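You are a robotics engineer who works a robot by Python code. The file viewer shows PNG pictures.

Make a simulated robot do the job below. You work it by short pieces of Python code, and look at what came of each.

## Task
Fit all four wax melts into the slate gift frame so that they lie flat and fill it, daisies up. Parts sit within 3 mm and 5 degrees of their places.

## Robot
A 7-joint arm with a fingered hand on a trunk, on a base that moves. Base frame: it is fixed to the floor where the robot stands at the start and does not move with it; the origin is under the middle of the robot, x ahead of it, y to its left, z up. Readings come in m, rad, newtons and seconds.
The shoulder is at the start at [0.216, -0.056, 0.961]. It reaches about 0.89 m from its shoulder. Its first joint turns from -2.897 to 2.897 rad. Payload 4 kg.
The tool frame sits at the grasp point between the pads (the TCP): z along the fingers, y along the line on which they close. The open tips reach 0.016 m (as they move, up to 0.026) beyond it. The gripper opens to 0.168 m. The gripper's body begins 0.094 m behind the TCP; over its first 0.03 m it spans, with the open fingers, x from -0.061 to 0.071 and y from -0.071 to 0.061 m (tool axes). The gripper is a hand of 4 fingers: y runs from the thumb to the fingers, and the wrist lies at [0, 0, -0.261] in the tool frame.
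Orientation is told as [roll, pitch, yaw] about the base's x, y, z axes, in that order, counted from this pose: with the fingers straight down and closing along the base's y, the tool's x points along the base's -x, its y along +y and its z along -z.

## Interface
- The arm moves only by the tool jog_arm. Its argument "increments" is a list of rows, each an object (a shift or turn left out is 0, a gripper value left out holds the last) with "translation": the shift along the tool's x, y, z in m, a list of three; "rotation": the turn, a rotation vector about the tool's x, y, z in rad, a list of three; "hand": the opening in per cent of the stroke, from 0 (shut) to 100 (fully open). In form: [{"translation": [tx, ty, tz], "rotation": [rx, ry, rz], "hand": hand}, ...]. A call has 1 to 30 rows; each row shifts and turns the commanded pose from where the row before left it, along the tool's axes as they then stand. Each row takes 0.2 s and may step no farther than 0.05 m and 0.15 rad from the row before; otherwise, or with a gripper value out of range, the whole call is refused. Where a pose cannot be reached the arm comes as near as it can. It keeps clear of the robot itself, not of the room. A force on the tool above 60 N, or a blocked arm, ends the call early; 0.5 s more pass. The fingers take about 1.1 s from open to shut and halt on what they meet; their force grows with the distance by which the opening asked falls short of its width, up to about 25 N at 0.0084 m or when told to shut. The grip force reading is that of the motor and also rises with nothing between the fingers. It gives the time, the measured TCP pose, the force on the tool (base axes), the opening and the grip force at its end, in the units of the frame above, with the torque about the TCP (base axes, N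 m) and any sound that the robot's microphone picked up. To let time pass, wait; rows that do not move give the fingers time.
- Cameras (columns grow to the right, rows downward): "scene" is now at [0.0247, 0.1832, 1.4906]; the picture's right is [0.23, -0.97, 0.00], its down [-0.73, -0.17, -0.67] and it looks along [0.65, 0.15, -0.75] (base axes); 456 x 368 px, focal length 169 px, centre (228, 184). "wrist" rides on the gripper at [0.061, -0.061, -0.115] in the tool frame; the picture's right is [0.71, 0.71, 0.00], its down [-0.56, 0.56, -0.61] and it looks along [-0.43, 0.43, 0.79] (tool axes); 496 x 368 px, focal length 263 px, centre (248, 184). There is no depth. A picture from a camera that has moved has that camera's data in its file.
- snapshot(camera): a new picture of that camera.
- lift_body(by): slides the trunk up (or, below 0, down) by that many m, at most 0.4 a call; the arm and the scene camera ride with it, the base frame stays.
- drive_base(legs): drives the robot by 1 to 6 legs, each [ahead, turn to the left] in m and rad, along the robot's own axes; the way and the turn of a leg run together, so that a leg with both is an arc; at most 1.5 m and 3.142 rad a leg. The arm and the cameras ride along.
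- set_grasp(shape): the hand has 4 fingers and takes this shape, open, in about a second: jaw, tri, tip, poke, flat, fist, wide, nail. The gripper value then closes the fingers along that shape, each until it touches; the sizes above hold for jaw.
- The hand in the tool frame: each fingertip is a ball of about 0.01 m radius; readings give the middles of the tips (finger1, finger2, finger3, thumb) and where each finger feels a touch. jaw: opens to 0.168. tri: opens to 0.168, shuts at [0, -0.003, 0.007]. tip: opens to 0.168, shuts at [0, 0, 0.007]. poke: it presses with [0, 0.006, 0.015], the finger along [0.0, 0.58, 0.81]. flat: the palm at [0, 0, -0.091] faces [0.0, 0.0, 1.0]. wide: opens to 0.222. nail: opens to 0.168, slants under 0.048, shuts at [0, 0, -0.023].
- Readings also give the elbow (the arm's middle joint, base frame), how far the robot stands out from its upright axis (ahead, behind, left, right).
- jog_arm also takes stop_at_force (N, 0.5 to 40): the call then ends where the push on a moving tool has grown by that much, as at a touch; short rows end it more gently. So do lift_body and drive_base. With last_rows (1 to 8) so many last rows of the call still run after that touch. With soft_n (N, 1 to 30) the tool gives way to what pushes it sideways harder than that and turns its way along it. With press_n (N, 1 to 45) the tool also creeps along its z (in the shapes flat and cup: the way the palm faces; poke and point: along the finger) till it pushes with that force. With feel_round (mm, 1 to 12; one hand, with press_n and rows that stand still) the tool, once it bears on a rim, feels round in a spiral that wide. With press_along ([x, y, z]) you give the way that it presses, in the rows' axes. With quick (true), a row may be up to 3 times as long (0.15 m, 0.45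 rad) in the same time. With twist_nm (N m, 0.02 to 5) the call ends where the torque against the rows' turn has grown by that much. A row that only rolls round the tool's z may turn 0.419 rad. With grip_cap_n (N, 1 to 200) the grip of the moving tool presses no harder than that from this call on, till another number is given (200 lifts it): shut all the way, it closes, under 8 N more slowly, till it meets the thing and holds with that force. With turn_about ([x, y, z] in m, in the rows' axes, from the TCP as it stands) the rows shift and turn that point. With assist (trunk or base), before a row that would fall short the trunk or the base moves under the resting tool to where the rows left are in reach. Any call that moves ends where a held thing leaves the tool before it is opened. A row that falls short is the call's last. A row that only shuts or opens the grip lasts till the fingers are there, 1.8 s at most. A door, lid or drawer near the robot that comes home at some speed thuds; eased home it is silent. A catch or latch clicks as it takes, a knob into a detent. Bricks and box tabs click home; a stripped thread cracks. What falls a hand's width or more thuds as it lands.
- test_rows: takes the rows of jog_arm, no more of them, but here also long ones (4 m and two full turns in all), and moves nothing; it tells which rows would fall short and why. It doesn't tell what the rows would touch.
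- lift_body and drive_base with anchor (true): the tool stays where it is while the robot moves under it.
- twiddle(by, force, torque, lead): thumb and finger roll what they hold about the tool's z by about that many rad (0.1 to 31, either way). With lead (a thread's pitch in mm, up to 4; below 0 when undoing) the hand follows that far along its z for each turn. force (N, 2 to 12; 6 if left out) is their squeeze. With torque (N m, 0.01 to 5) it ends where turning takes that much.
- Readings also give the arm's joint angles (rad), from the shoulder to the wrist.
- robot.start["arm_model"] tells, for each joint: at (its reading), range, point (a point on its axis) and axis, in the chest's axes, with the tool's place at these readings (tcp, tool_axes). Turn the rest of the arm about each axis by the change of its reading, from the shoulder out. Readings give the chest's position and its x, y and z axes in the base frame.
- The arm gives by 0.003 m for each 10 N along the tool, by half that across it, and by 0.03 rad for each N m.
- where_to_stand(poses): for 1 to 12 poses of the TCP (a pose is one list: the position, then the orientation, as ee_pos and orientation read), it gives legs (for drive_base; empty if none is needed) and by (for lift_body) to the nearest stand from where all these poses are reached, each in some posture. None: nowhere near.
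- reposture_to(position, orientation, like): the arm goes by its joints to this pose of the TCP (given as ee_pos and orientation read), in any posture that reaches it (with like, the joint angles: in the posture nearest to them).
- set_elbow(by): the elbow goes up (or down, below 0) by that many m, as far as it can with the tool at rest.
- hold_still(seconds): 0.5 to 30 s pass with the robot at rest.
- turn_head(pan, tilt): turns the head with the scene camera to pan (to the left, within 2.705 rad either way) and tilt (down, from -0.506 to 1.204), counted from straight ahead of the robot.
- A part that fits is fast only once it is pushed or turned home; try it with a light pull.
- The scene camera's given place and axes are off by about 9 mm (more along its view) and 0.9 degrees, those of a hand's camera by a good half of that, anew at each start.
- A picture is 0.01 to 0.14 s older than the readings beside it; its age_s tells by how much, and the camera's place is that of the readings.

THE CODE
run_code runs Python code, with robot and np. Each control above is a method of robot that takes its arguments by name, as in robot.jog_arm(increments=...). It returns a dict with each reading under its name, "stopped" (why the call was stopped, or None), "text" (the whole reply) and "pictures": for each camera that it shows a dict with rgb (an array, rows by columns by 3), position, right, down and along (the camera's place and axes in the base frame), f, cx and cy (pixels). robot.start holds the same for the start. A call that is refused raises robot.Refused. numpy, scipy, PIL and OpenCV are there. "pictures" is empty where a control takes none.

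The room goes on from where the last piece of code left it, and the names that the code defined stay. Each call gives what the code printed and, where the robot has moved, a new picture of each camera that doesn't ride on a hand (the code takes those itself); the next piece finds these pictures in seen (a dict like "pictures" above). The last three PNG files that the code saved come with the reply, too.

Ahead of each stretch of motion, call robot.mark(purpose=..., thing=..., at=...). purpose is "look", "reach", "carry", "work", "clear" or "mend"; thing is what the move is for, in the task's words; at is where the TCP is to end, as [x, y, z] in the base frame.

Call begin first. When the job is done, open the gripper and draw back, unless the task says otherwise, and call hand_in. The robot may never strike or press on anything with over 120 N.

Request:
begin()

```text
The code runs in /workdir/runs/start0.
time: 0.0
ee_pos: [0.3942, 0.1303, 1.1531]
orientation: [0.0, 0.0, 0.0]
wrist_force: [0.5, 0.0, 0.2]
wrist_torque: [-0.02, 0.0, -0.03]
finger_gap: 0.1678
finger_force: 0.1
shape: jaw
fingertips: [[0.0932, -0.0004, 0.0069], [-0.0003, 0.0938, 0.0069], [-0.0941, -0.0002, 0.0075], [0.0007, -0.0921, 0.0073]]
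joint angles: [0.347, -1.155, -0.171, 1.482, 0.002, 1.831, -0.764]
elbow: [0.2111, -0.063, 1.3056]
trunk travel left (down, up): [-0.525, 0.065]
robot x, y, heading: [-0.0021, 0.0043, 0.002]
stands out: [0.5, 0.255, 0.267, 0.267]
chest position: [-0.0003, -0.0007, 1.0404]
chest axes: [[1.0, 0.0, 0.0], [0.0, 1.0, -0.0001], [0.0, 0.0001, 1.0]]
head pan, tilt: [0.234, 0.843]
at 0 s; pictures: scene
```

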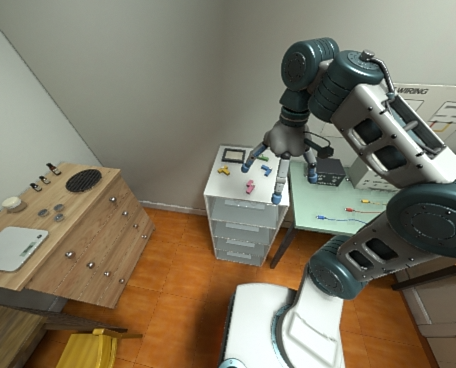

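```python
from PIL import Image
import json
print(robot.start.keys())
print({k:v for k,v in robot.start.items() if k not in ('pictures','text')})
def save(p,name,scale=2,crop=None):
    im=Image.fromarray(p['rgb'])
    if crop: im=im.crop(crop)
    im=im.resize((int(im.width*scale),int(im.height*scale)),Image.LANCZOS)
    im.save(name)
s=robot.snapshot(camera='scene')
print(s.keys())
ps=s['pictures']['scene']
print({k:v for k,v in ps.items() if k!='rgb'})
w=robot.snapshot(camera='wrist')
pw=w['pictures']['wrist']
print({k:v for k,v in pw.items() if k!='rgb'})
save(ps,'s.png',2.5)
save(ps,'sc.png',8,(195,130,305,220))
save(pw,'w.png',2)
```

```text
dict_keys(['stopped', 'text', 'time', 'ee_pos', 'orientation', 'wrist_force', 'wrist_torque', 'finger_gap', 'finger_force', 'shape', 'fingertips', 'joint angles', 'elbow', 'trunk travel left (down, up)', 'robot x, y, heading', 'stands out', 'chest position', 'chest axes', 'head pan, tilt', 'pictures', 'arm_model'])
{'stopped': None, 'time': 0.0, 'ee_pos': [0.3942, 0.1303, 1.1531], 'orientation': [0.0, 0.0, 0.0], 'wrist_force': [0.5, 0.0, 0.2], 'wrist_torque': [-0.02, 0.0, -0.03], 'finger_gap': 0.1678, 'finger_force': 0.1, 'shape': 'jaw', 'fingertips': [[0.0932, -0.0004, 0.0069], [-0.0003, 0.0938, 0.0069], [-0.0941, -0.0002, 0.0075], [0.0007, -0.0921, 0.0073]], 'joint angles': [0.347, -1.155, -0.171, 1.482, 0.002, 1.831, -0.764], 'elbow': [0.2111, -0.063, 1.3056], 'trunk travel left (down, up)': [-0.525, 0.065], 'robot x, y, heading': [-0.0021, 0.0043, 0.002], 'stands out': [0.5, 0.255, 0.267, 0.267], 'chest position': [-0.0003, -0.0007, 1.0404], 'chest axes': [[1.0, 0.0, 0.0], [0.0, 1.0, -0.0001], [0.0, 0.0001, 1.0]], 'head pan, tilt': [0.234, 0.843], 'arm_model': {'at': [0.34715, -1.15523, -0.17052, 1.48144, 0.0014, 1.83085,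 -0.76428], 'range': [[-2.86234, 2.86234], [-2.35619, 2.35619], [-1.46608, 2.05949], [0.03491, 2.56563], [-1.46608, 1.46608], [-2.00713, 2.00713], [-3.00197, 3.00197]], 'point': [[0.06, 0.0, -0.1597], [0.2161, -0.0565, -0.0797], [0.2161, -0.0565, 0.0001], [0.2098, -0.0631, 0.2646], [0.3446, 0.078, 0.3537], [0.3947, 0.1302, 0.373], [0.3947, 0.1302, 0.303]], 'axis': [[0.0, 0.0001, -1.0], [0.0, 0.0001, -1.0], [-0.7229, 0.6909, 0.0], [-0.7229, 0.6909, 0.0], [0.1776, 0.1859, -0.9664], [-0.722, 0.6919, 0.0004], [-0.0003, 0.0003, -1.0]], 'slides': [False, False, False, False, False, False, False], 'tcp': [0.3946, 0.1303, 0.1122], 'tool_axes': [[-1.0, -0.0001, 0.0003], [-0.0001, 1.0, 0.0003], [-0.0003, 0.0003, -1.0]]}}
dict_keys(['stopped', 'text', 'taken', 'pictures'])
{'position': array([0.0247, 0.1832, 1.4906]), 'right': array([ 2.314e-01, -9.729e-01,  1.000e-04]), 'down': array([-0.7263, -0.1728, -0.6653]), 'along': array([ 0.6473,  0.1539, -0.7466]), 'f': 169.2, 'cx': 228.0, 'cy': 184.0, 'age_s': 0.039}
{'position': array([0.3333, 0.0706, 1.2685]), 'right': array([-0.7071,  0.7071, -0.0021]), 'down': array([0.5574, 0.5591, 0.6138]), 'along': array([ 0.4352,  0.4328, -0.7895]), 'f': 262.7, 'cx': 248.0, 'cy': 184.0, 'age_s': 0.041}
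at 0 s; pictures: s.png, sc.png, w.png
```

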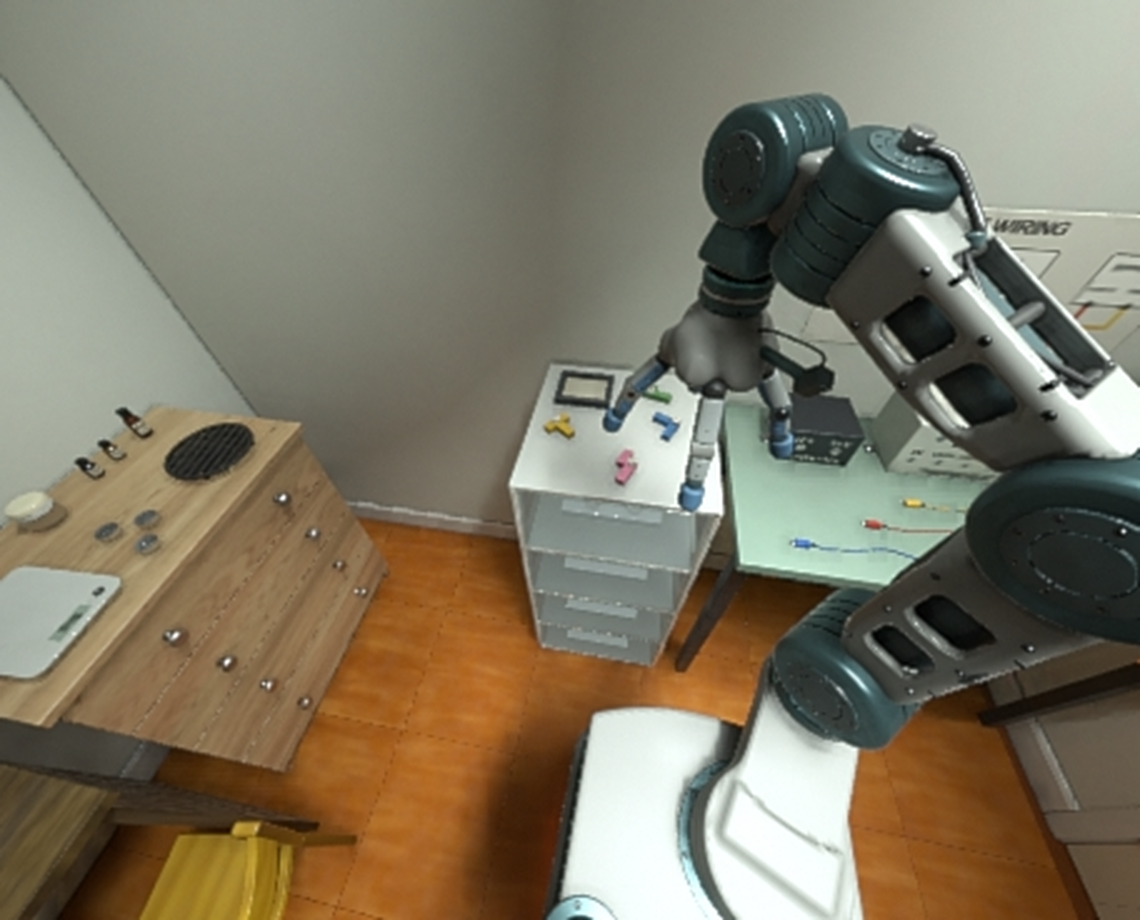

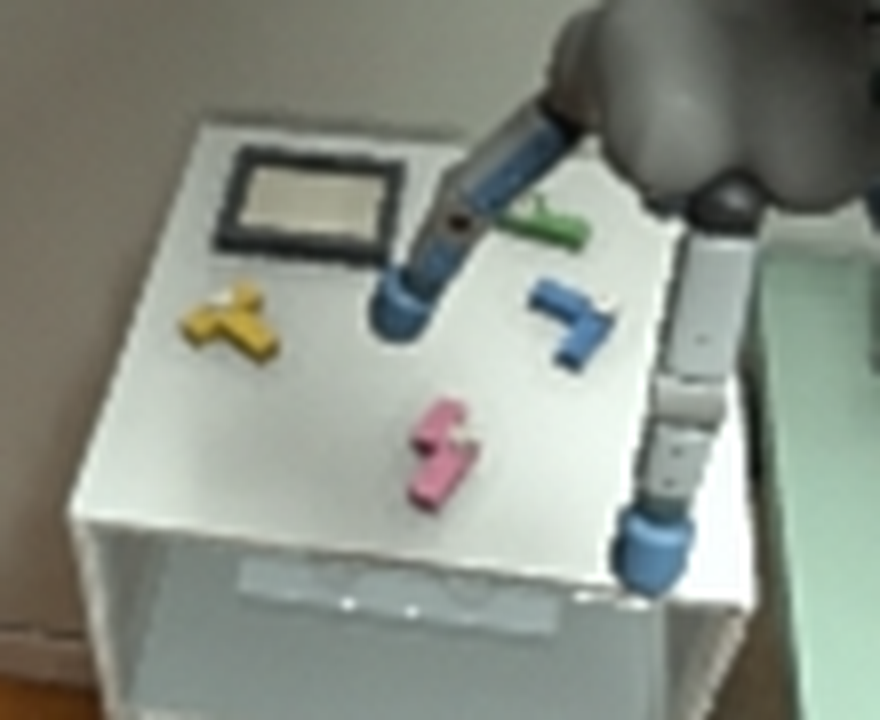

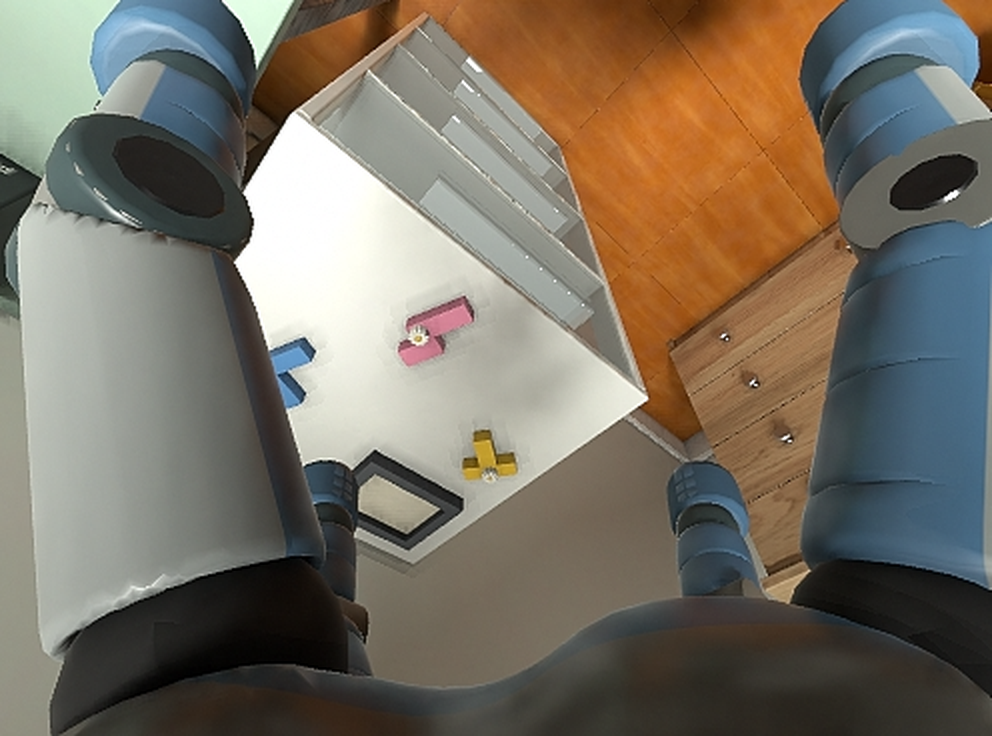

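```python
def ray(p,u,v):
    d=p['along']+p['right']*(u-p['cx'])/p['f']+p['down']*(v-p['cy'])/p['f']
    return np.array(p['position']),d/np.linalg.norm(d)
def tri(obs):
    A=np.zeros((3,3));b=np.zeros(3)
    for p,u,v in obs:
        o,d=ray(p,u,v);M=np.eye(3)-np.outer(d,d);A+=M;b+=M@o
    x=np.linalg.solve(A,b)
    return x,[float(np.linalg.norm(np.cross(x-ray(p,u,v)[0],ray(p,u,v)[1]))) for p,u,v in obs]
def onz(p,u,v,z):
    o,d=ray(p,u,v);return o+d*(z-o[2])/d[2]
def proj(p,X):
    X=np.asarray(X)-p['position'];z=X@p['along']
    return np.stack([p['cx']+p['f']*(X@p['right'])/z,p['cy']+p['f']*(X@p['down'])/z],-1)
np.set_printoptions(precision=4,suppress=True)
sc=lambda x,y:(195+x/8,130+y/8)
for n,a,b in [('FL',sc(70,515),(648,398)),('FR',sc(755,607),(298,111)),('BL',sc(200,125),(413,565)),('pinkd',sc(460,432),(418,335)),('yeld',sc(222,298),(489,475))]:
    print(n,tri([(ps,*a),(pw,b[0]/2,b[1]/2)]))
save(pw,'w.png',6,(120,130,290,300))
ps0,pw0=ps,pw
```

```text
FL (array([0.461 , 0.4002, 0.8927]), [0.0034584106752114764, 0.003458410675211514])
FR (array([0.4746, 0.0312, 0.9053]), [0.004050250049538865, 0.004050250049538904])
BL (array([0.8347, 0.4242, 0.893 ]), [0.003789283586254011, 0.0037892835862537943])
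pinkd (array([0.5454, 0.1934, 0.9202]), [0.00048198535282907237, 0.0004819853528292541])
yeld (array([0.6265, 0.3534, 0.9172]), [0.0014894952144333465, 0.001489495214433186])
at 0 s; pictures: w.png
```

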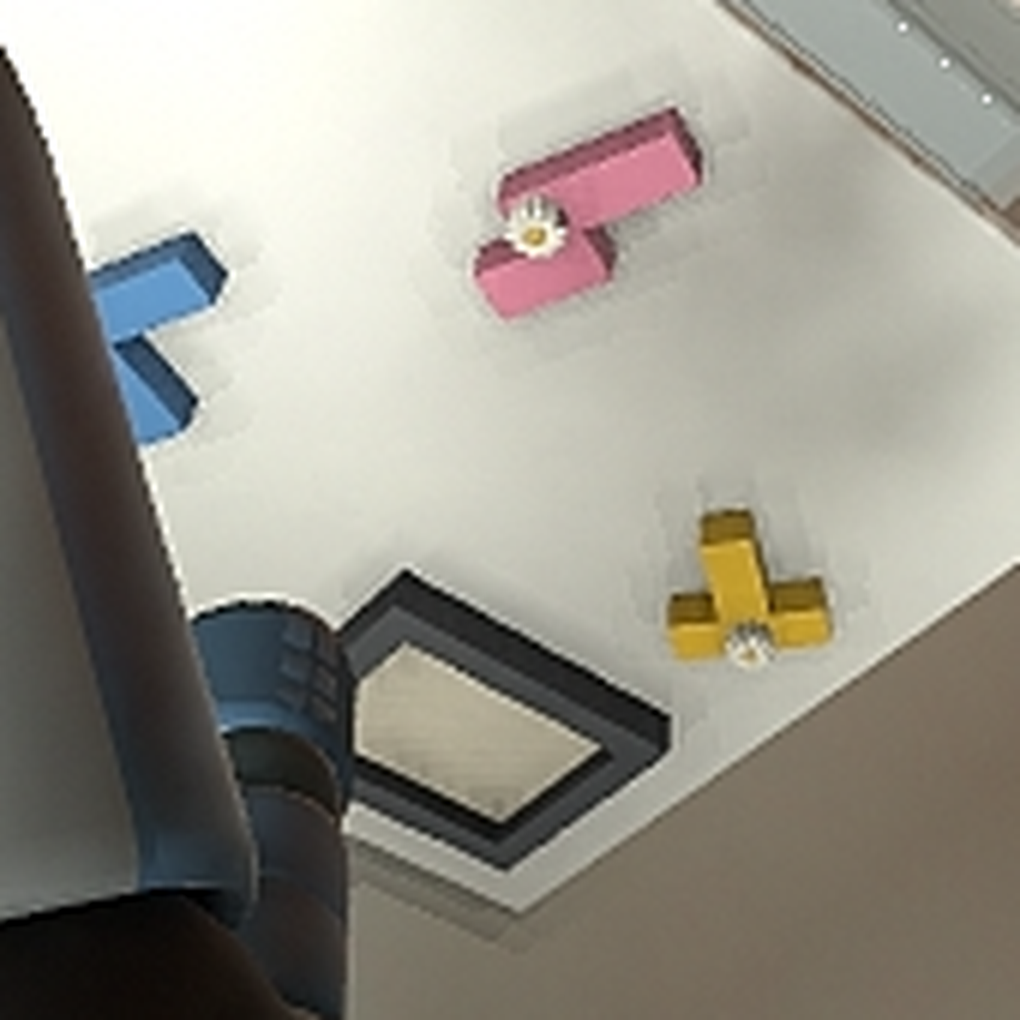

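```python
import cv2
def topview(p,z,x0,x1,y0,y1,res=0.0005,grid=0.02,name=None):
    # image up = +x, image left = +y
    xs=np.arange(x1,x0,-res);ys=np.arange(y1,y0,-res)
    X,Y=np.meshgrid(xs,ys,indexing='ij')
    uv=proj(p,np.stack([X,Y,np.full_like(X,z)],-1)).astype(np.float32)
    im=cv2.remap(p['rgb'],uv[...,0]-0.5,uv[...,1]-0.5,cv2.INTER_CUBIC)
    im=np.ascontiguousarray(im)
    if grid:
        for x in np.arange(np.ceil(x0/grid)*grid,x1,grid):
            r=int(round((x1-x)/res));cv2.line(im,(0,r),(8,r),(255,0,0),1);cv2.putText(im,'%.2f'%x,(10,r+4),0,0.35,(255,0,0),1)
        for y in np.arange(np.ceil(y0/grid)*grid,y1,grid):
            c=int(round((y1-y)/res));cv2.line(im,(c,0),(c,8),(255,0,0),1);cv2.putText(im,'%.2f'%y,(c-14,20),0,0.35,(255,0,0),1)
    if name: Image.fromarray(im).save(name)
    return im
topview(ps,0.907,0.44,0.86,0.0,0.45,name='a.png');topview(pw,0.907,0.44,0.86,0.0,0.45,name='b.png');
```

```text
at 0 s; pictures: a.png, b.png
```

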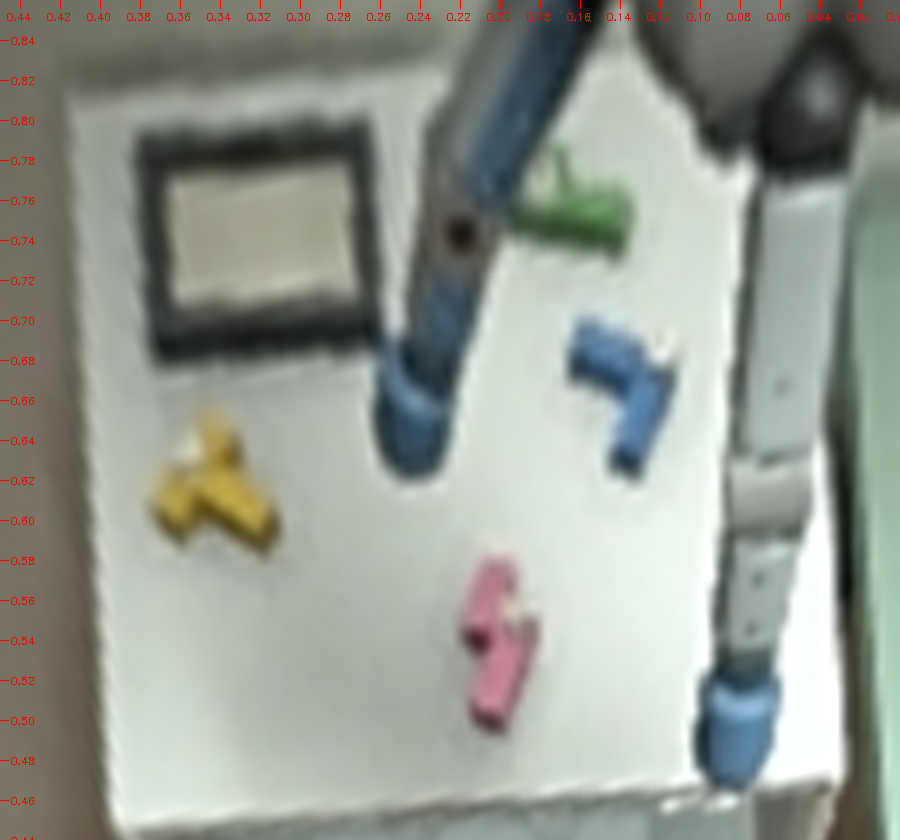

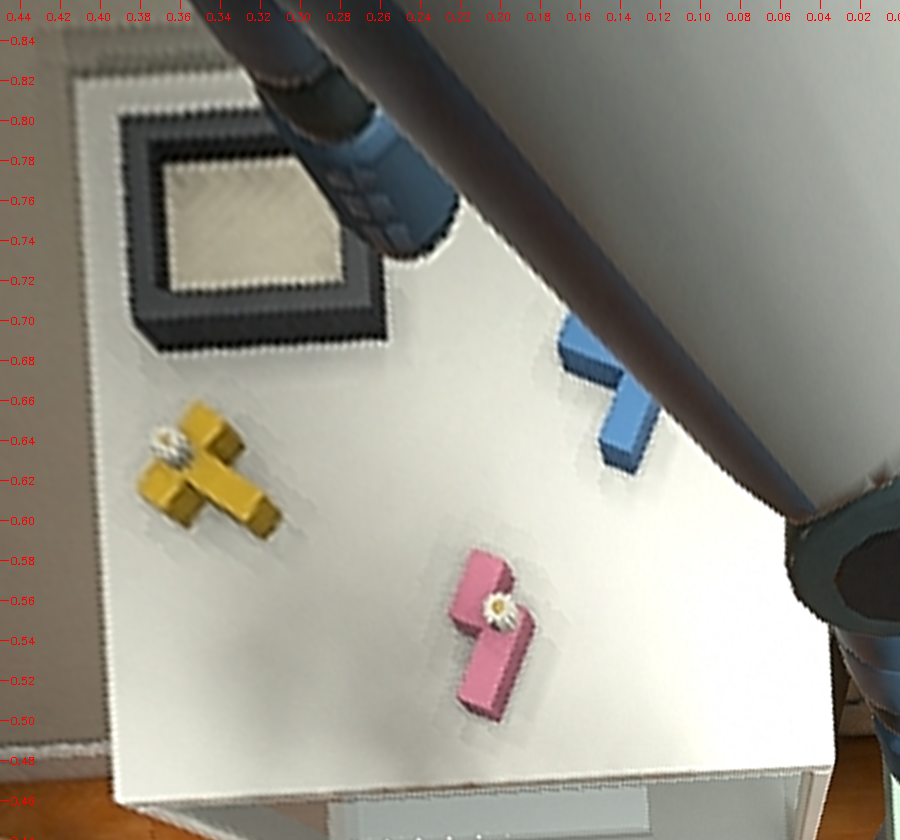

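```python
P={'F':".XX/XX./.X.",'I':"XXXXX",'L':"X./X./X./XX",'N':"X./XX/.X/.X",'P':"XX/XX/X.",'T':"XXX/.X./.X.",'U':"X.X/XXX",'V':"X../X../XXX",'W':"X../XX./.XX",'X':".X./XXX/.X.",'Y':".X/XX/.X/.X",'Z':"XX./.X./.XX"}
def cells(s,flip=False):
    return [(r,-c if flip else c) for r,row in enumerate(s.split('/')) for c,ch in enumerate(row) if ch=='X']
def rots(cs):
    out=set()
    for k in range(4):
        cs=[(-c,r) for r,c in cs]
        m=min(cs);out.add(tuple(sorted((r-m[0],c-m[1]) for r,c in cs)))
    return out
def solve(pcs,R=4,C=5):
    sols=[]
    def rec(g,left):
        if not left: sols.append(dict(g));return
        e=min((r,c) for r in range(R) for c in range(C) if (r,c) not in g)
        for n in left:
            for o in rots(pcs[n]):
                cs=[(e[0]+r,e[1]+c) for r,c in o]
                if all(0<=r<R and 0<=c<C and (r,c) not in g for r,c in cs):
                    g2=dict(g);g2.update({k:n for k in cs});rec(g2,[m for m in left if m!=n])
    rec({},list(pcs));return sols
for g in P:
  for fl in (False,True):
    for s_ in solve({'T':cells(P['T']),'N':cells(P['N']),'V':cells(P['V']),'g':cells(P[g],fl)}):
        print(g,fl);print('\n'.join(''.join(s_[(r,c)] for c in range(5)) for r in range(4)))
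save(ps,'sc.png',20,(245,145,280,180))
for yaw in (-1.5,0,1.5,3):
    print(robot.where_to_stand(poses=[[0.78,0.36,0.93,0,0,yaw],[0.54,0.19,0.93,0,0,yaw],[0.76,0.16,0.93,0,0,yaw],[0.78,0.36,1.0,0,0,yaw]])['text'])
```

```text
Y True
Tgggg
TTTgV
TNNNV
NNVVV
Y True
VVVNN
VNNNT
VgTTT
ggggT
legs: [[0.0, 1.107], [0.3354, 0.0], [0.0, -1.107]]
by: 0.0
legs: [[0.0, 1.107], [0.3354, 0.0], [0.0, -1.107]]
by: 0.0
legs: [[0.0, 1.107], [0.3354, 0.0], [0.0, -1.107]]
by: 0.0
legs: [[0.0, 1.107], [0.3354, 0.0], [0.0, -1.107]]
by: 0.0
at 0 s; pictures: scene, sc.png
```

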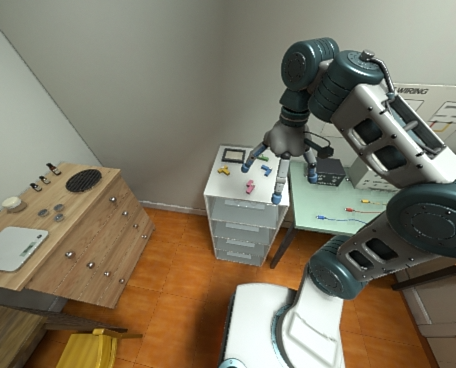

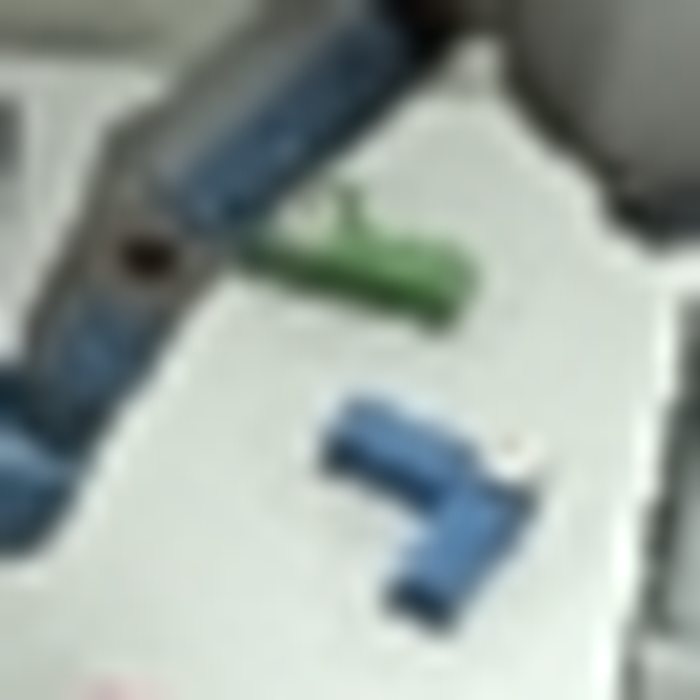

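```python
from scipy.spatial.transform import Rotation as Rot
from scipy.optimize import least_squares
save(ps,'sc.png',4,(150,200,400,368))
for z in (0.2,0.25,0.3,0.35,0.4):
    print(z,[onz(ps,u,v,z) for u,v in [(238,285),(262,283),(296,290),(232,305),(221,365)]])
print('unit floor',onz(ps,216,259,0),onz(ps,261,266,0),'table leg',onz(ps,272,268,0),'dresser',onz(ps,115,307,0),onz(ps,155,228,0))
AM=robot.start['arm_model']
q0=np.array(AM['at']);rng=np.array(AM['range']);pts=np.array(AM['point']);axs=np.array(AM['axis']);axs/=np.linalg.norm(axs,axis=1)[:,None]
def fk(q):
    R=np.eye(3);t=np.zeros(3);J=[]
    for i in range(7):
        J.append(R@pts[i]+t)
        Ri=Rot.from_rotvec(axs[i]*(q[i]-q0[i])).as_matrix()
        t=R@(pts[i]-Ri@pts[i])+t;R=R@Ri
    return R@np.array(AM['tcp'])+t,R@np.array(AM['tool_axes']).T,np.array(J)
R0=np.diag([-1.,1,-1])
def Rof(o): return Rot.from_euler('xyz',o).as_matrix()@R0
def ik(pos,R,base,qi,cz=1.04):
    Rb=Rot.from_euler('z',base[2]).as_matrix()
    pl=Rb.T@(np.array(pos)-[base[0],base[1],cz]);Rl=Rb.T@R
    def f(q):
        p,Rq,_=fk(q);return np.r_[(p-pl)*10,Rot.from_matrix(Rq@Rl.T).as_rotvec()*3,(q-qi)*0.01]
    r=least_squares(f,np.clip(qi,rng[:,0]+1e-3,rng[:,1]-1e-3),bounds=(rng[:,0],rng[:,1]))
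    return r.x,np.linalg.norm(r.fun[:3])/10
for base in [(0.1,0.02,0.3),(0.12,0.1,0.4),(0.12,0.2,0.0),(0.15,0.3,0)]:
    print(base)
    for pos in [(0.78,0.36,0.93),(0.78,0.36,1.0),(0.54,0.19,0.93),(0.76,0.16,0.93)]:
        print(pos,*ik(pos,Rof([0,0,0]),base,q0))
```

```text
0.2 [array([0.2813, 0.1756, 0.2   ]), array([0.3302, 0.0211, 0.2   ]), array([ 0.3412, -0.1999,  0.2   ]), array([0.1655, 0.1909, 0.2   ]), array([-0.0985,  0.1914,  0.2   ])]
0.25 [array([0.2714, 0.1759, 0.25  ]), array([0.3183, 0.0273, 0.25  ]), array([ 0.3289, -0.1851,  0.25  ]), array([0.1601, 0.1906, 0.25  ]), array([-0.0937,  0.1911,  0.25  ])]
0.3 [array([0.2614, 0.1762, 0.3   ]), array([0.3065, 0.0336, 0.3   ]), array([ 0.3167, -0.1702,  0.3   ]), array([0.1546, 0.1903, 0.3   ]), array([-0.089 ,  0.1908,  0.3   ])]
0.35 [array([0.2515, 0.1765, 0.35  ]), array([0.2947, 0.0399, 0.35  ]), array([ 0.3044, -0.1554,  0.35  ]), array([0.1491, 0.19  , 0.35  ]), array([-0.0842,  0.1905,  0.35  ])]
0.4 [array([0.2416, 0.1768, 0.4   ]), array([0.2828, 0.0462, 0.4   ]), array([ 0.2921, -0.1406,  0.4   ]), array([0.1437, 0.1897, 0.4   ]), array([-0.0794,  0.1902,  0.4   ])]
unit floor [0.4669 0.3926 0.    ] [0.4994 0.0164 0.    ] table leg [ 0.5049 -0.0727  0.    ] dresser [-0.018   1.0047  0.    ] [0.6059 1.0402 0.    ]
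(0.1, 0.02, 0.3)
(0.78, 0.36, 0.93) [-0.1712 -0.0083  1.1552  0.2697 -0.0008  1.7124 -1.0906] 0.001576128706720329
(0.78, 0.36, 1.0) [-0.1769 -0.0009  1.0361  0.2621 -0.0006  1.8017 -1.0925] 0.015416065202103788
(0.54, 0.19, 0.93) [ 0.6886 -1.1428  0.0437  2.0421  0.0002  1.056  -0.8168] 4.644886463655136e-06
(0.76, 0.16, 0.93) [ 0.5941 -0.6608  0.6586  1.1578  0.0004  1.3254 -1.2046] 5.478016178595273e-06
(0.12, 0.1, 0.4)
(0.78, 0.36, 0.93) [ 0.4242 -0.5261  0.7925  0.9305  0.0006  1.4187 -1.0697] 1.0018539124950495e-05
(0.78, 0.36, 1.0) [ 0.314  -0.3824  0.7804  0.7073 -0.0015  1.6539 -1.101 ] 1.9692271302506838e-05
(0.54, 0.19, 0.93) [ 0.9003 -1.0891 -0.1427  2.2444  0.0002  1.04   -0.9823] 5.531401963265327e-06
(0.76, 0.16, 0.93) [ 0.8478 -0.6923  0.5385  1.3525  0.0003  1.2507 -1.3266] 3.907296578934903e-06
(0.12, 0.2, 0.0)
(0.78, 0.36, 0.93) [ 0.2793 -0.7164  0.7123  1.068   0.0004  1.3615 -1.1341] 6.808861522577329e-06
(0.78, 0.36, 1.0) [ 0.1776 -0.5712  0.6641  0.9056 -0.0998  1.572  -1.0775] 1.1671103349762825e-05
(0.54, 0.19, 0.93) [ 0.7903 -1.2082 -0.1325  2.2343  0.0002  1.04   -1.1532] 5.534265574086867e-06
(0.76, 0.16, 0.93) [ 0.6561 -0.792   0.5563  1.3243  0.0003  1.2611 -1.4353] 4.0533595184311e-06
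(0.15, 0.3, 0)
(0.78, 0.36, 0.93) [ 0.5271 -0.8518  0.5453  1.3419  0.0003  1.2546 -1.2465] 3.6734377900385454e-06
(0.78, 0.36, 1.0) [ 0.466  -0.7751  0.4855  1.1912  0.0006  1.465  -1.2624] 4.715590151851289e-06
(0.54, 0.19, 0.93) [ 1.0104 -1.1365 -0.2187  2.317   0.0002  1.0434 -1.4449] 6.364090271908745e-06
(0.76, 0.16, 0.93) [ 0.83   -0.7902  0.4971  1.4175  0.0002  1.2271 -1.6109] 3.995794584295806e-06
at 0 s; pictures: sc.png
```

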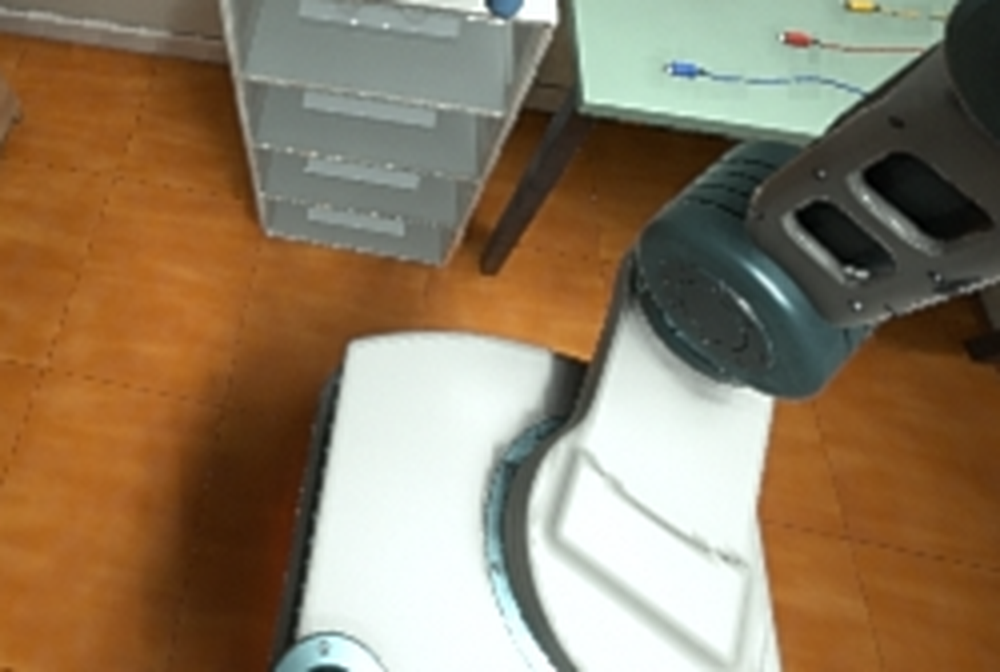

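```python
robot.mark(purpose='reach',thing='wax melts',at=[0.48,0.36,1.153])
r=robot.drive_base(legs=[[0.0,1.3],[0.14,0.0],[0.085,-1.25]])
print(r['text'])
r=robot.set_grasp(shape='tip')
print(r['text'])
views=[]
def snap(cam='wrist'):
    s=robot.snapshot(camera=cam);p=s['pictures'][cam];p['ee']=(np.array(r['ee_pos']),np.array(r['orientation']));p['tips']=r.get('fingertips')
    if cam=='wrist': views.append(p)
    return p
pw=snap();ps=snap('scene')
save(pw,'w.png',2);save(ps,'s.png',2.5)
```

```text
time: 7.7
ee_pos: [0.4797, 0.345, 1.1521]
orientation: [0.001, 0.0, 0.076]
wrist_force: [-0.1, 0.3, 0.7]
wrist_torque: [-0.02, 0.02, -0.02]
finger_gap: 0.1678
finger_force: 0.0
shape: jaw
fingertips: [[0.0932, -0.0004, 0.0069], [-0.0003, 0.0938, 0.0069], [-0.0941, -0.0002, 0.0075], [0.0007, -0.0921, 0.0073]]
joint angles: [0.347, -1.155, -0.173, 1.485, 0.002, 1.829, -0.766]
elbow: [0.3121, 0.1359, 1.3048]
trunk travel left (down, up): [-0.525, 0.065]
robot x, y, heading: [0.1009, 0.1829, 0.074]
stands out: [0.5, 0.263, 0.267, 0.267]
chest position: [0.097, 0.1848, 1.0416]
chest axes: [[0.9973, 0.074, -0.0002], [-0.074, 0.9973, -0.0001], [0.0002, 0.0001, 1.0]]
head pan, tilt: [0.234, 0.843]
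time: 8.6
ee_pos: [0.4795, 0.3449, 1.1522]
orientation: [0.001, 0.0, 0.076]
wrist_force: [-0.8, -0.1, 0.2]
wrist_torque: [0.0, 0.01, -0.02]
finger_gap: 0.1678
finger_force: 0.1
shape: tip
fingertips: [[0.1205, 0.0, -0.0089], [-0.0003, 0.0938, 0.0069], [-0.1198, -0.0008, -0.0085], [0.0007, -0.0921, 0.0073]]
joint angles: [0.347, -1.155, -0.173, 1.485, 0.002, 1.829, -0.764]
elbow: [0.3121, 0.1359, 1.3048]
trunk travel left (down, up): [-0.525, 0.065]
robot x, y, heading: [0.1009, 0.1829, 0.074]
stands out: [0.528, 0.263, 0.267, 0.267]
chest position: [0.0967, 0.1848, 1.0416]
chest axes: [[0.9973, 0.0739, 0.0], [-0.0739, 0.9973, -0.0001], [0.0, 0.0001, 1.0]]
head pan, tilt: [0.234, 0.843]
at 9 s; pictures: scene, w.png, s.png
```

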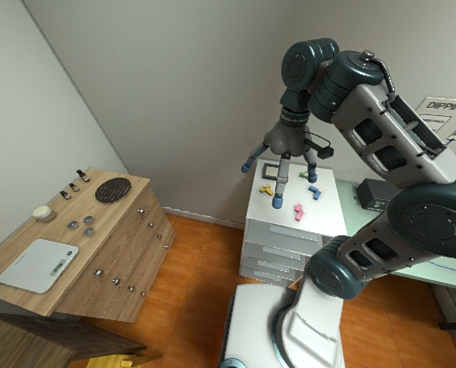

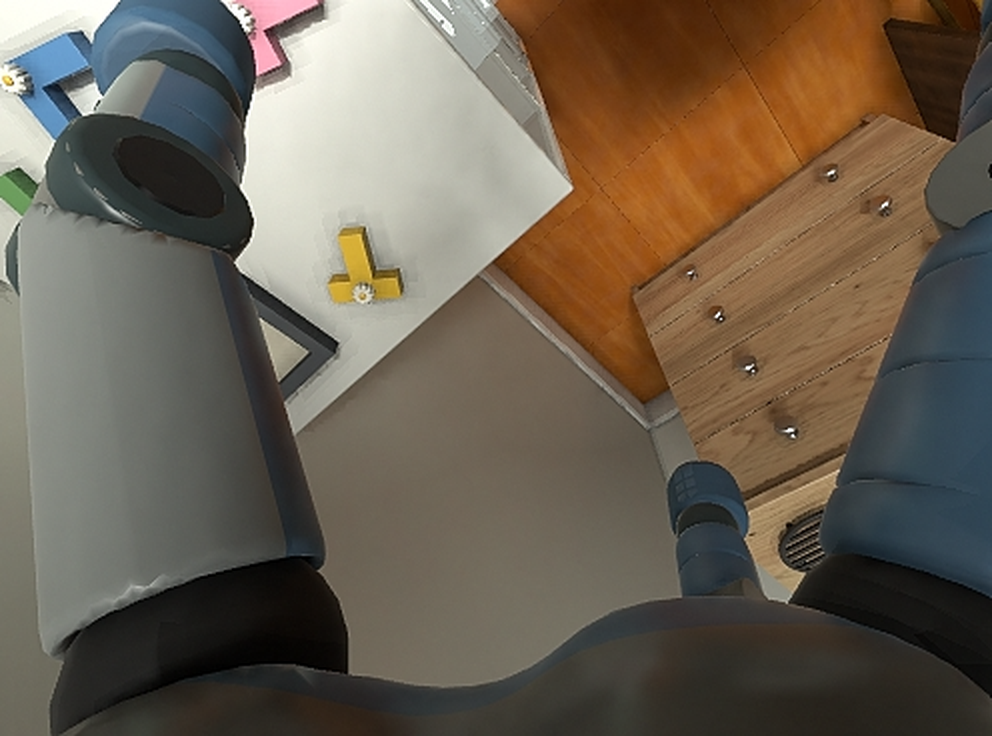

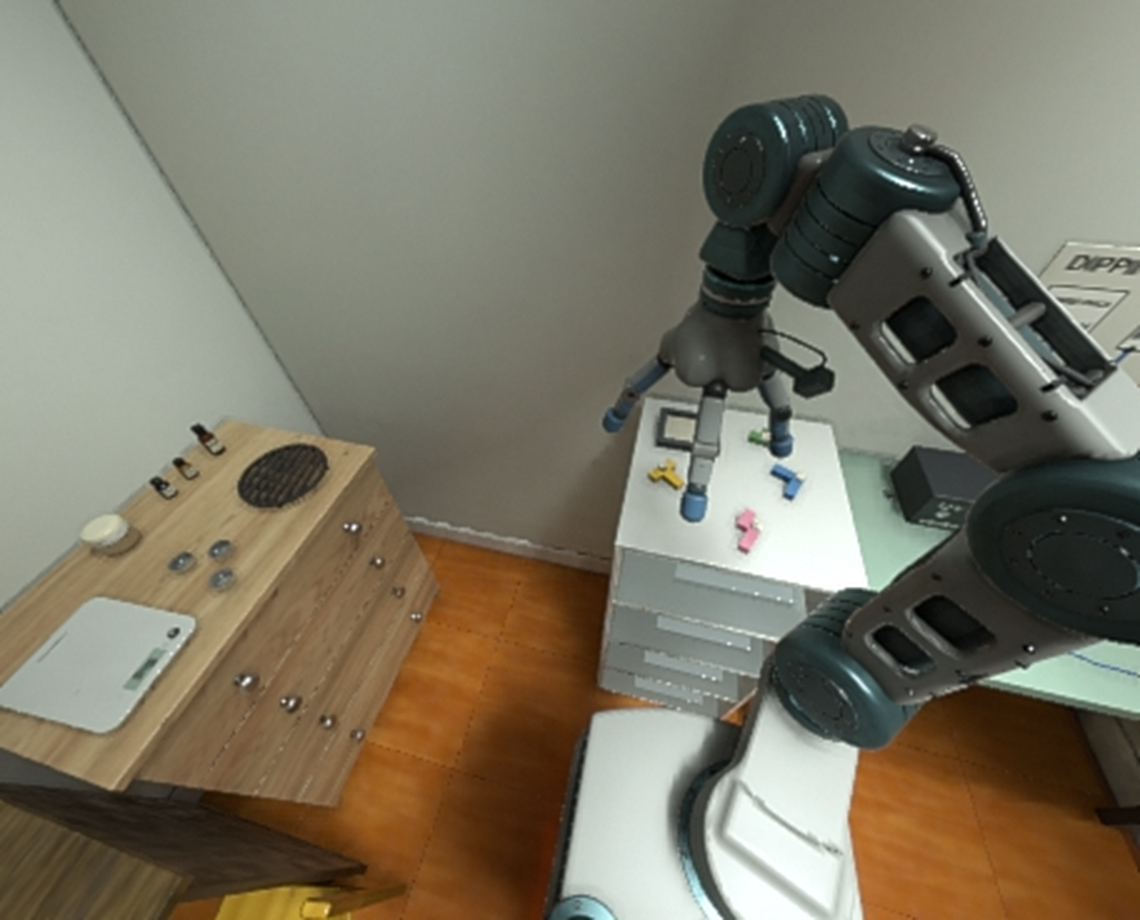

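```python
save(ps,'sc.png',8,(150,145,290,250))
print([onz(ps,u,v,0) for u,v in [(168,213),(205,222),(242,231)]])
print([onz(ps0,u,v,0) for u,v in [(143,207),(175,211),(207,216)]])
print([onz(pw,u/2,v/2,0) for u,v in [(478,277),(560,352),(640,430)]])
print('FL',tri([(ps,614/2.5,543/2.5),(pw,573/2,187/2),(pw0,324,199)]))
print('yel',tri([(pw,363/2,293/2),(pw0,120+750/6,130+652/6)]))
save(pw,'w.png',8,(110,100,230,230))
topview(ps,0.907,0.44,0.86,0.0,0.45,name='a.png');
```

```text
[array([0.8082, 1.2364, 0.    ]), array([0.8277, 0.8354, 0.    ]), array([0.8457, 0.4649, 0.    ])]
[array([0.7945, 1.2857, 0.    ]), array([0.8268, 0.9367, 0.    ]), array([0.8469, 0.5966, 0.    ])]
[array([0.9008, 0.761 , 0.    ]), array([ 0.8822,  1.1073, -0.    ]), array([0.8715, 1.546 , 0.    ])]
FL (array([0.4664, 0.4103, 0.8887]), [0.0018849421161699265, 0.003086088926749451, 0.002314157766995174])
yel (array([0.6391, 0.3677, 0.9052]), [0.0010436642916367372, 0.0010436642916365167])
at 9 s; pictures: sc.png, w.png, a.png
```

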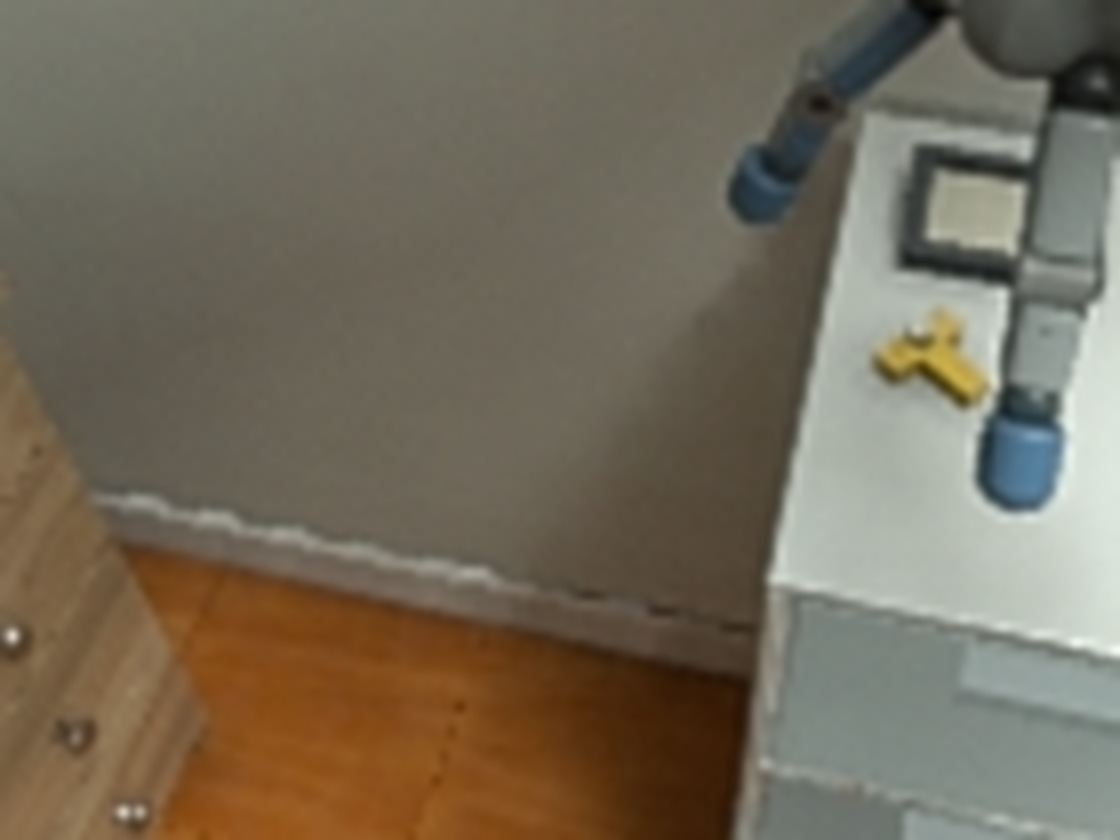

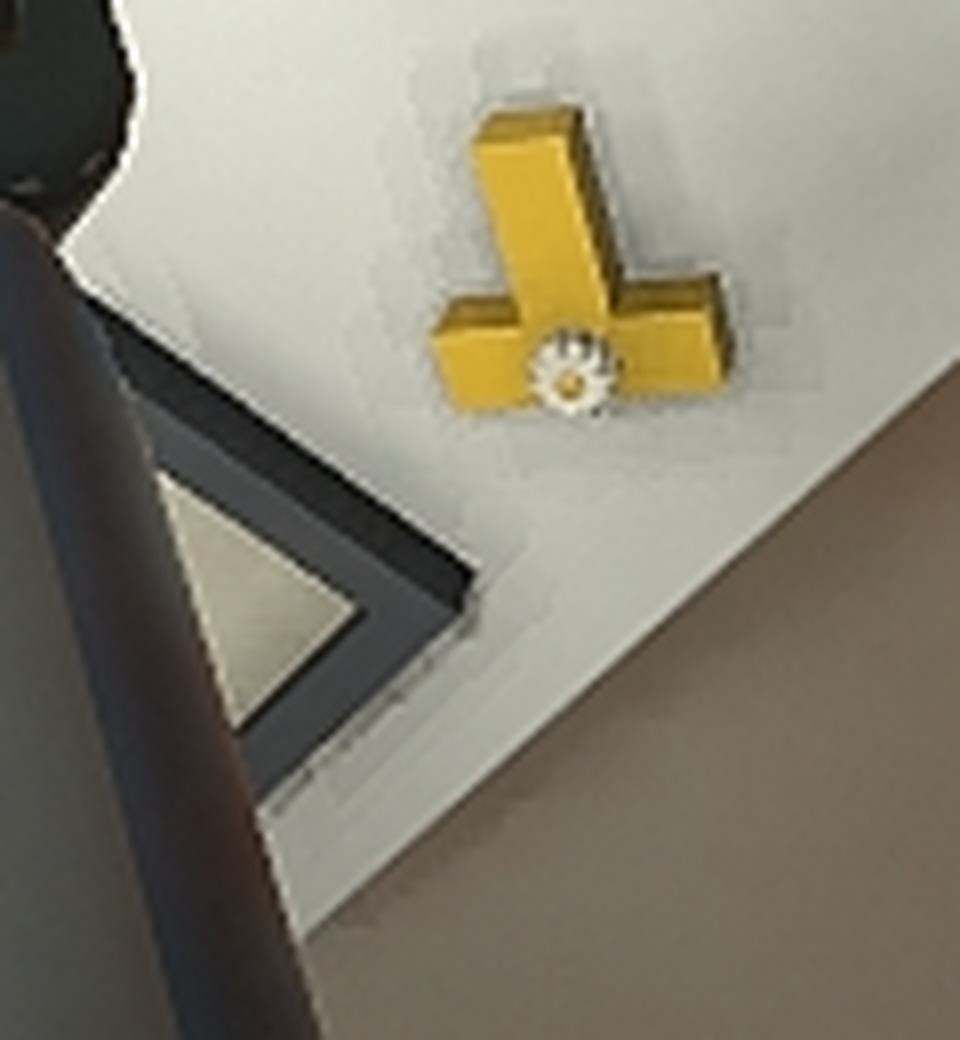

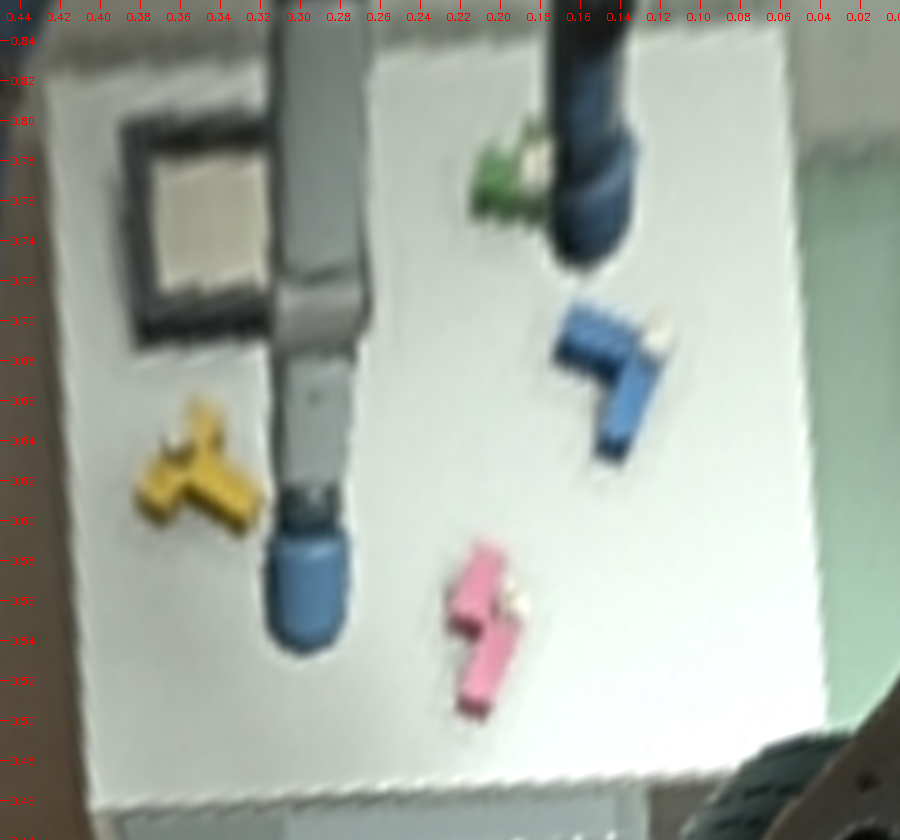

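```python
from scipy.interpolate import PchipInterpolator
def pose(): return np.array(r['ee_pos']),Rof(r['orientation'])
def plan(wps,hand=None,vmax=0.035,wmax=0.14,nmin=2,hand0=None,ease=True):
    """wps: list of (pos, yaw) or (pos,[r,p,y]); smooth rows from the present pose"""
    p0,Rc=pose();o0=np.array(r['orientation'],float)
    W=[np.r_[p0,o0]]
    for p,o in wps:
        o=np.array([0,0,o],float) if np.isscalar(o) else np.array(o,float)
        W.append(np.r_[p,o])
    W=np.array(W)
    W[0,5]+=2*np.pi*np.round((YAW[0]-W[0,5])/(2*np.pi))
    d=np.maximum(np.linalg.norm(np.diff(W[:,:3],axis=0),axis=1)/vmax,np.linalg.norm(np.diff(W[:,3:],axis=0),axis=1)/wmax)+1e-6
    s=np.r_[0,np.cumsum(d)];f=PchipInterpolator(s,W)
    for n in range(max(nmin,int(np.ceil(s[-1]))),60):
        wts=np.ones(n)
        if ease and n>=4: wts[0]=0.6;wts[-1]=0.45;wts[-2]=0.85
        ts=np.cumsum(wts)/wts.sum()*s[-1];rows=[];p,R=p0,Rc;ok=True
        for t in ts:
            x=f(t);Rn=Rof(x[3:]);tr=R.T@(x[:3]-p);ro=Rot.from_matrix(R.T@Rn).as_rotvec()
            if np.linalg.norm(tr)>min(0.049,vmax*1.25) or np.linalg.norm(ro)>0.148: ok=False
            rows.append({'translation':tr.tolist(),'rotation':ro.tolist()});p,R=x[:3],Rn
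        if ok: break
    if hand is not None:
        for i,row in enumerate(rows):
            row['hand']=float(hand if hand0 is None else hand0+(hand-hand0)*min(1,(i+1)/len(rows)*1.3))
    return rows,W[-1,5]
YAW=[0.076]
def brief():
    print({k:r.get(k) for k in ('stopped','time','ee_pos','orientation','wrist_force','wrist_torque','finger_gap','finger_force','fingertips','joint angles')})
def go(wps,hand=None,vmax=0.035,hand0=None,nmin=2,**kw):
    global r
    rows,y=plan(wps,hand,vmax,hand0=hand0,nmin=nmin)
    for i in range(0,len(rows),30):
        r=robot.jog_arm(increments=rows[i:i+30],**kw)
        if r['stopped']: break
    YAW[0]=y;print(r['text'])
robot.mark(purpose='reach',thing='yellow wax melt',at=[0.63,0.357,0.925])
go([([0.59,0.325,1.03],0.2)],hand=22,hand0=100)
pw=snap();save(pw,'w.png',2)
```

```text
time: 10.1
ee_pos: [0.5922, 0.324, 1.0305]
orientation: [-0.002, 0.002, 0.194]
wrist_force: [-0.3, -0.1, 0.3]
wrist_torque: [0.04, 0.01, 0.02]
finger_gap: 0.0694
finger_force: 0.1
shape: tip
fingertips: [[0.1238, 0.0005, -0.0126], [0.0005, 0.046, 0.007], [-0.1233, -0.0002, -0.0133], [-0.0002, -0.0422, 0.007]]
joint angles: [0.489, -1.035, 0.096, 1.625, 0.009, 1.422, -1.154]
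elbow: [0.355, 0.162, 1.2989]
joints allow a turn about the tool's z of: [4.363, -3.142]
trunk travel left (down, up): [-0.525, 0.065]
robot x, y, heading: [0.1009, 0.1829, 0.074]
stands out: [0.643, 0.263, 0.267, 0.267]
chest position: [0.0966, 0.1847, 1.0416]
chest axes: [[0.9973, 0.074, 0.0002], [-0.074, 0.9973, 0.0], [-0.0002, 0.0, 1.0]]
head pan, tilt: [0.234, 0.843]
at 10 s; pictures: scene, w.png
```

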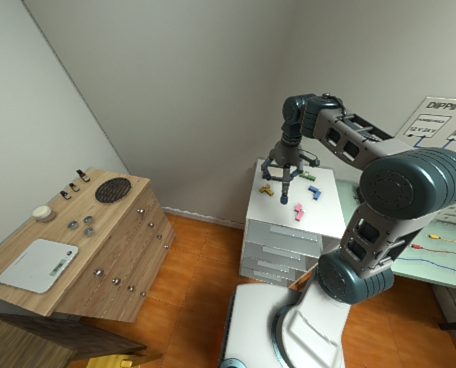

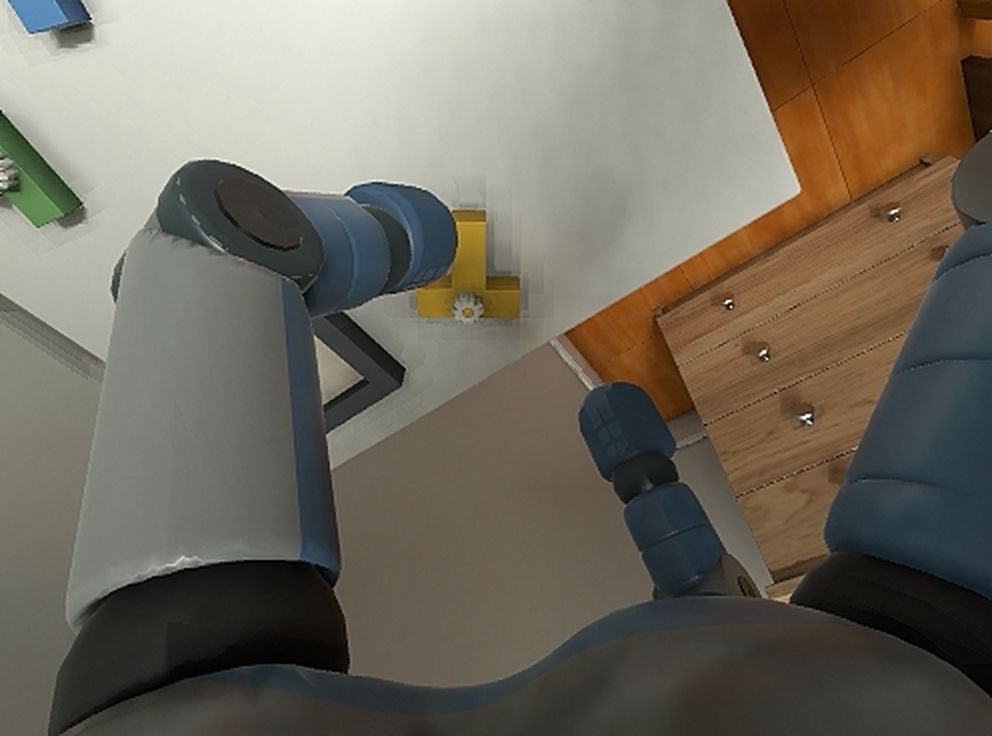

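```python
pw=snap();ps=snap('scene')
print(robot.snapshot(camera='wrist')['text'])
save(pw,'w.png',2);save(pw,'w2.png',10,(190,90,280,180));topview(ps,0.903,0.44,0.86,0.0,0.45,name='a.png');
print(tri([(pw,468/2,312/2),(views[0],110+570/8,100+385/8)]))
```

```text
taken
(array([0.6403, 0.3695, 0.9053]), [0.0001995239439973395, 0.00019952394399746378])
at 11 s; pictures: w.png, w2.png, a.png
```

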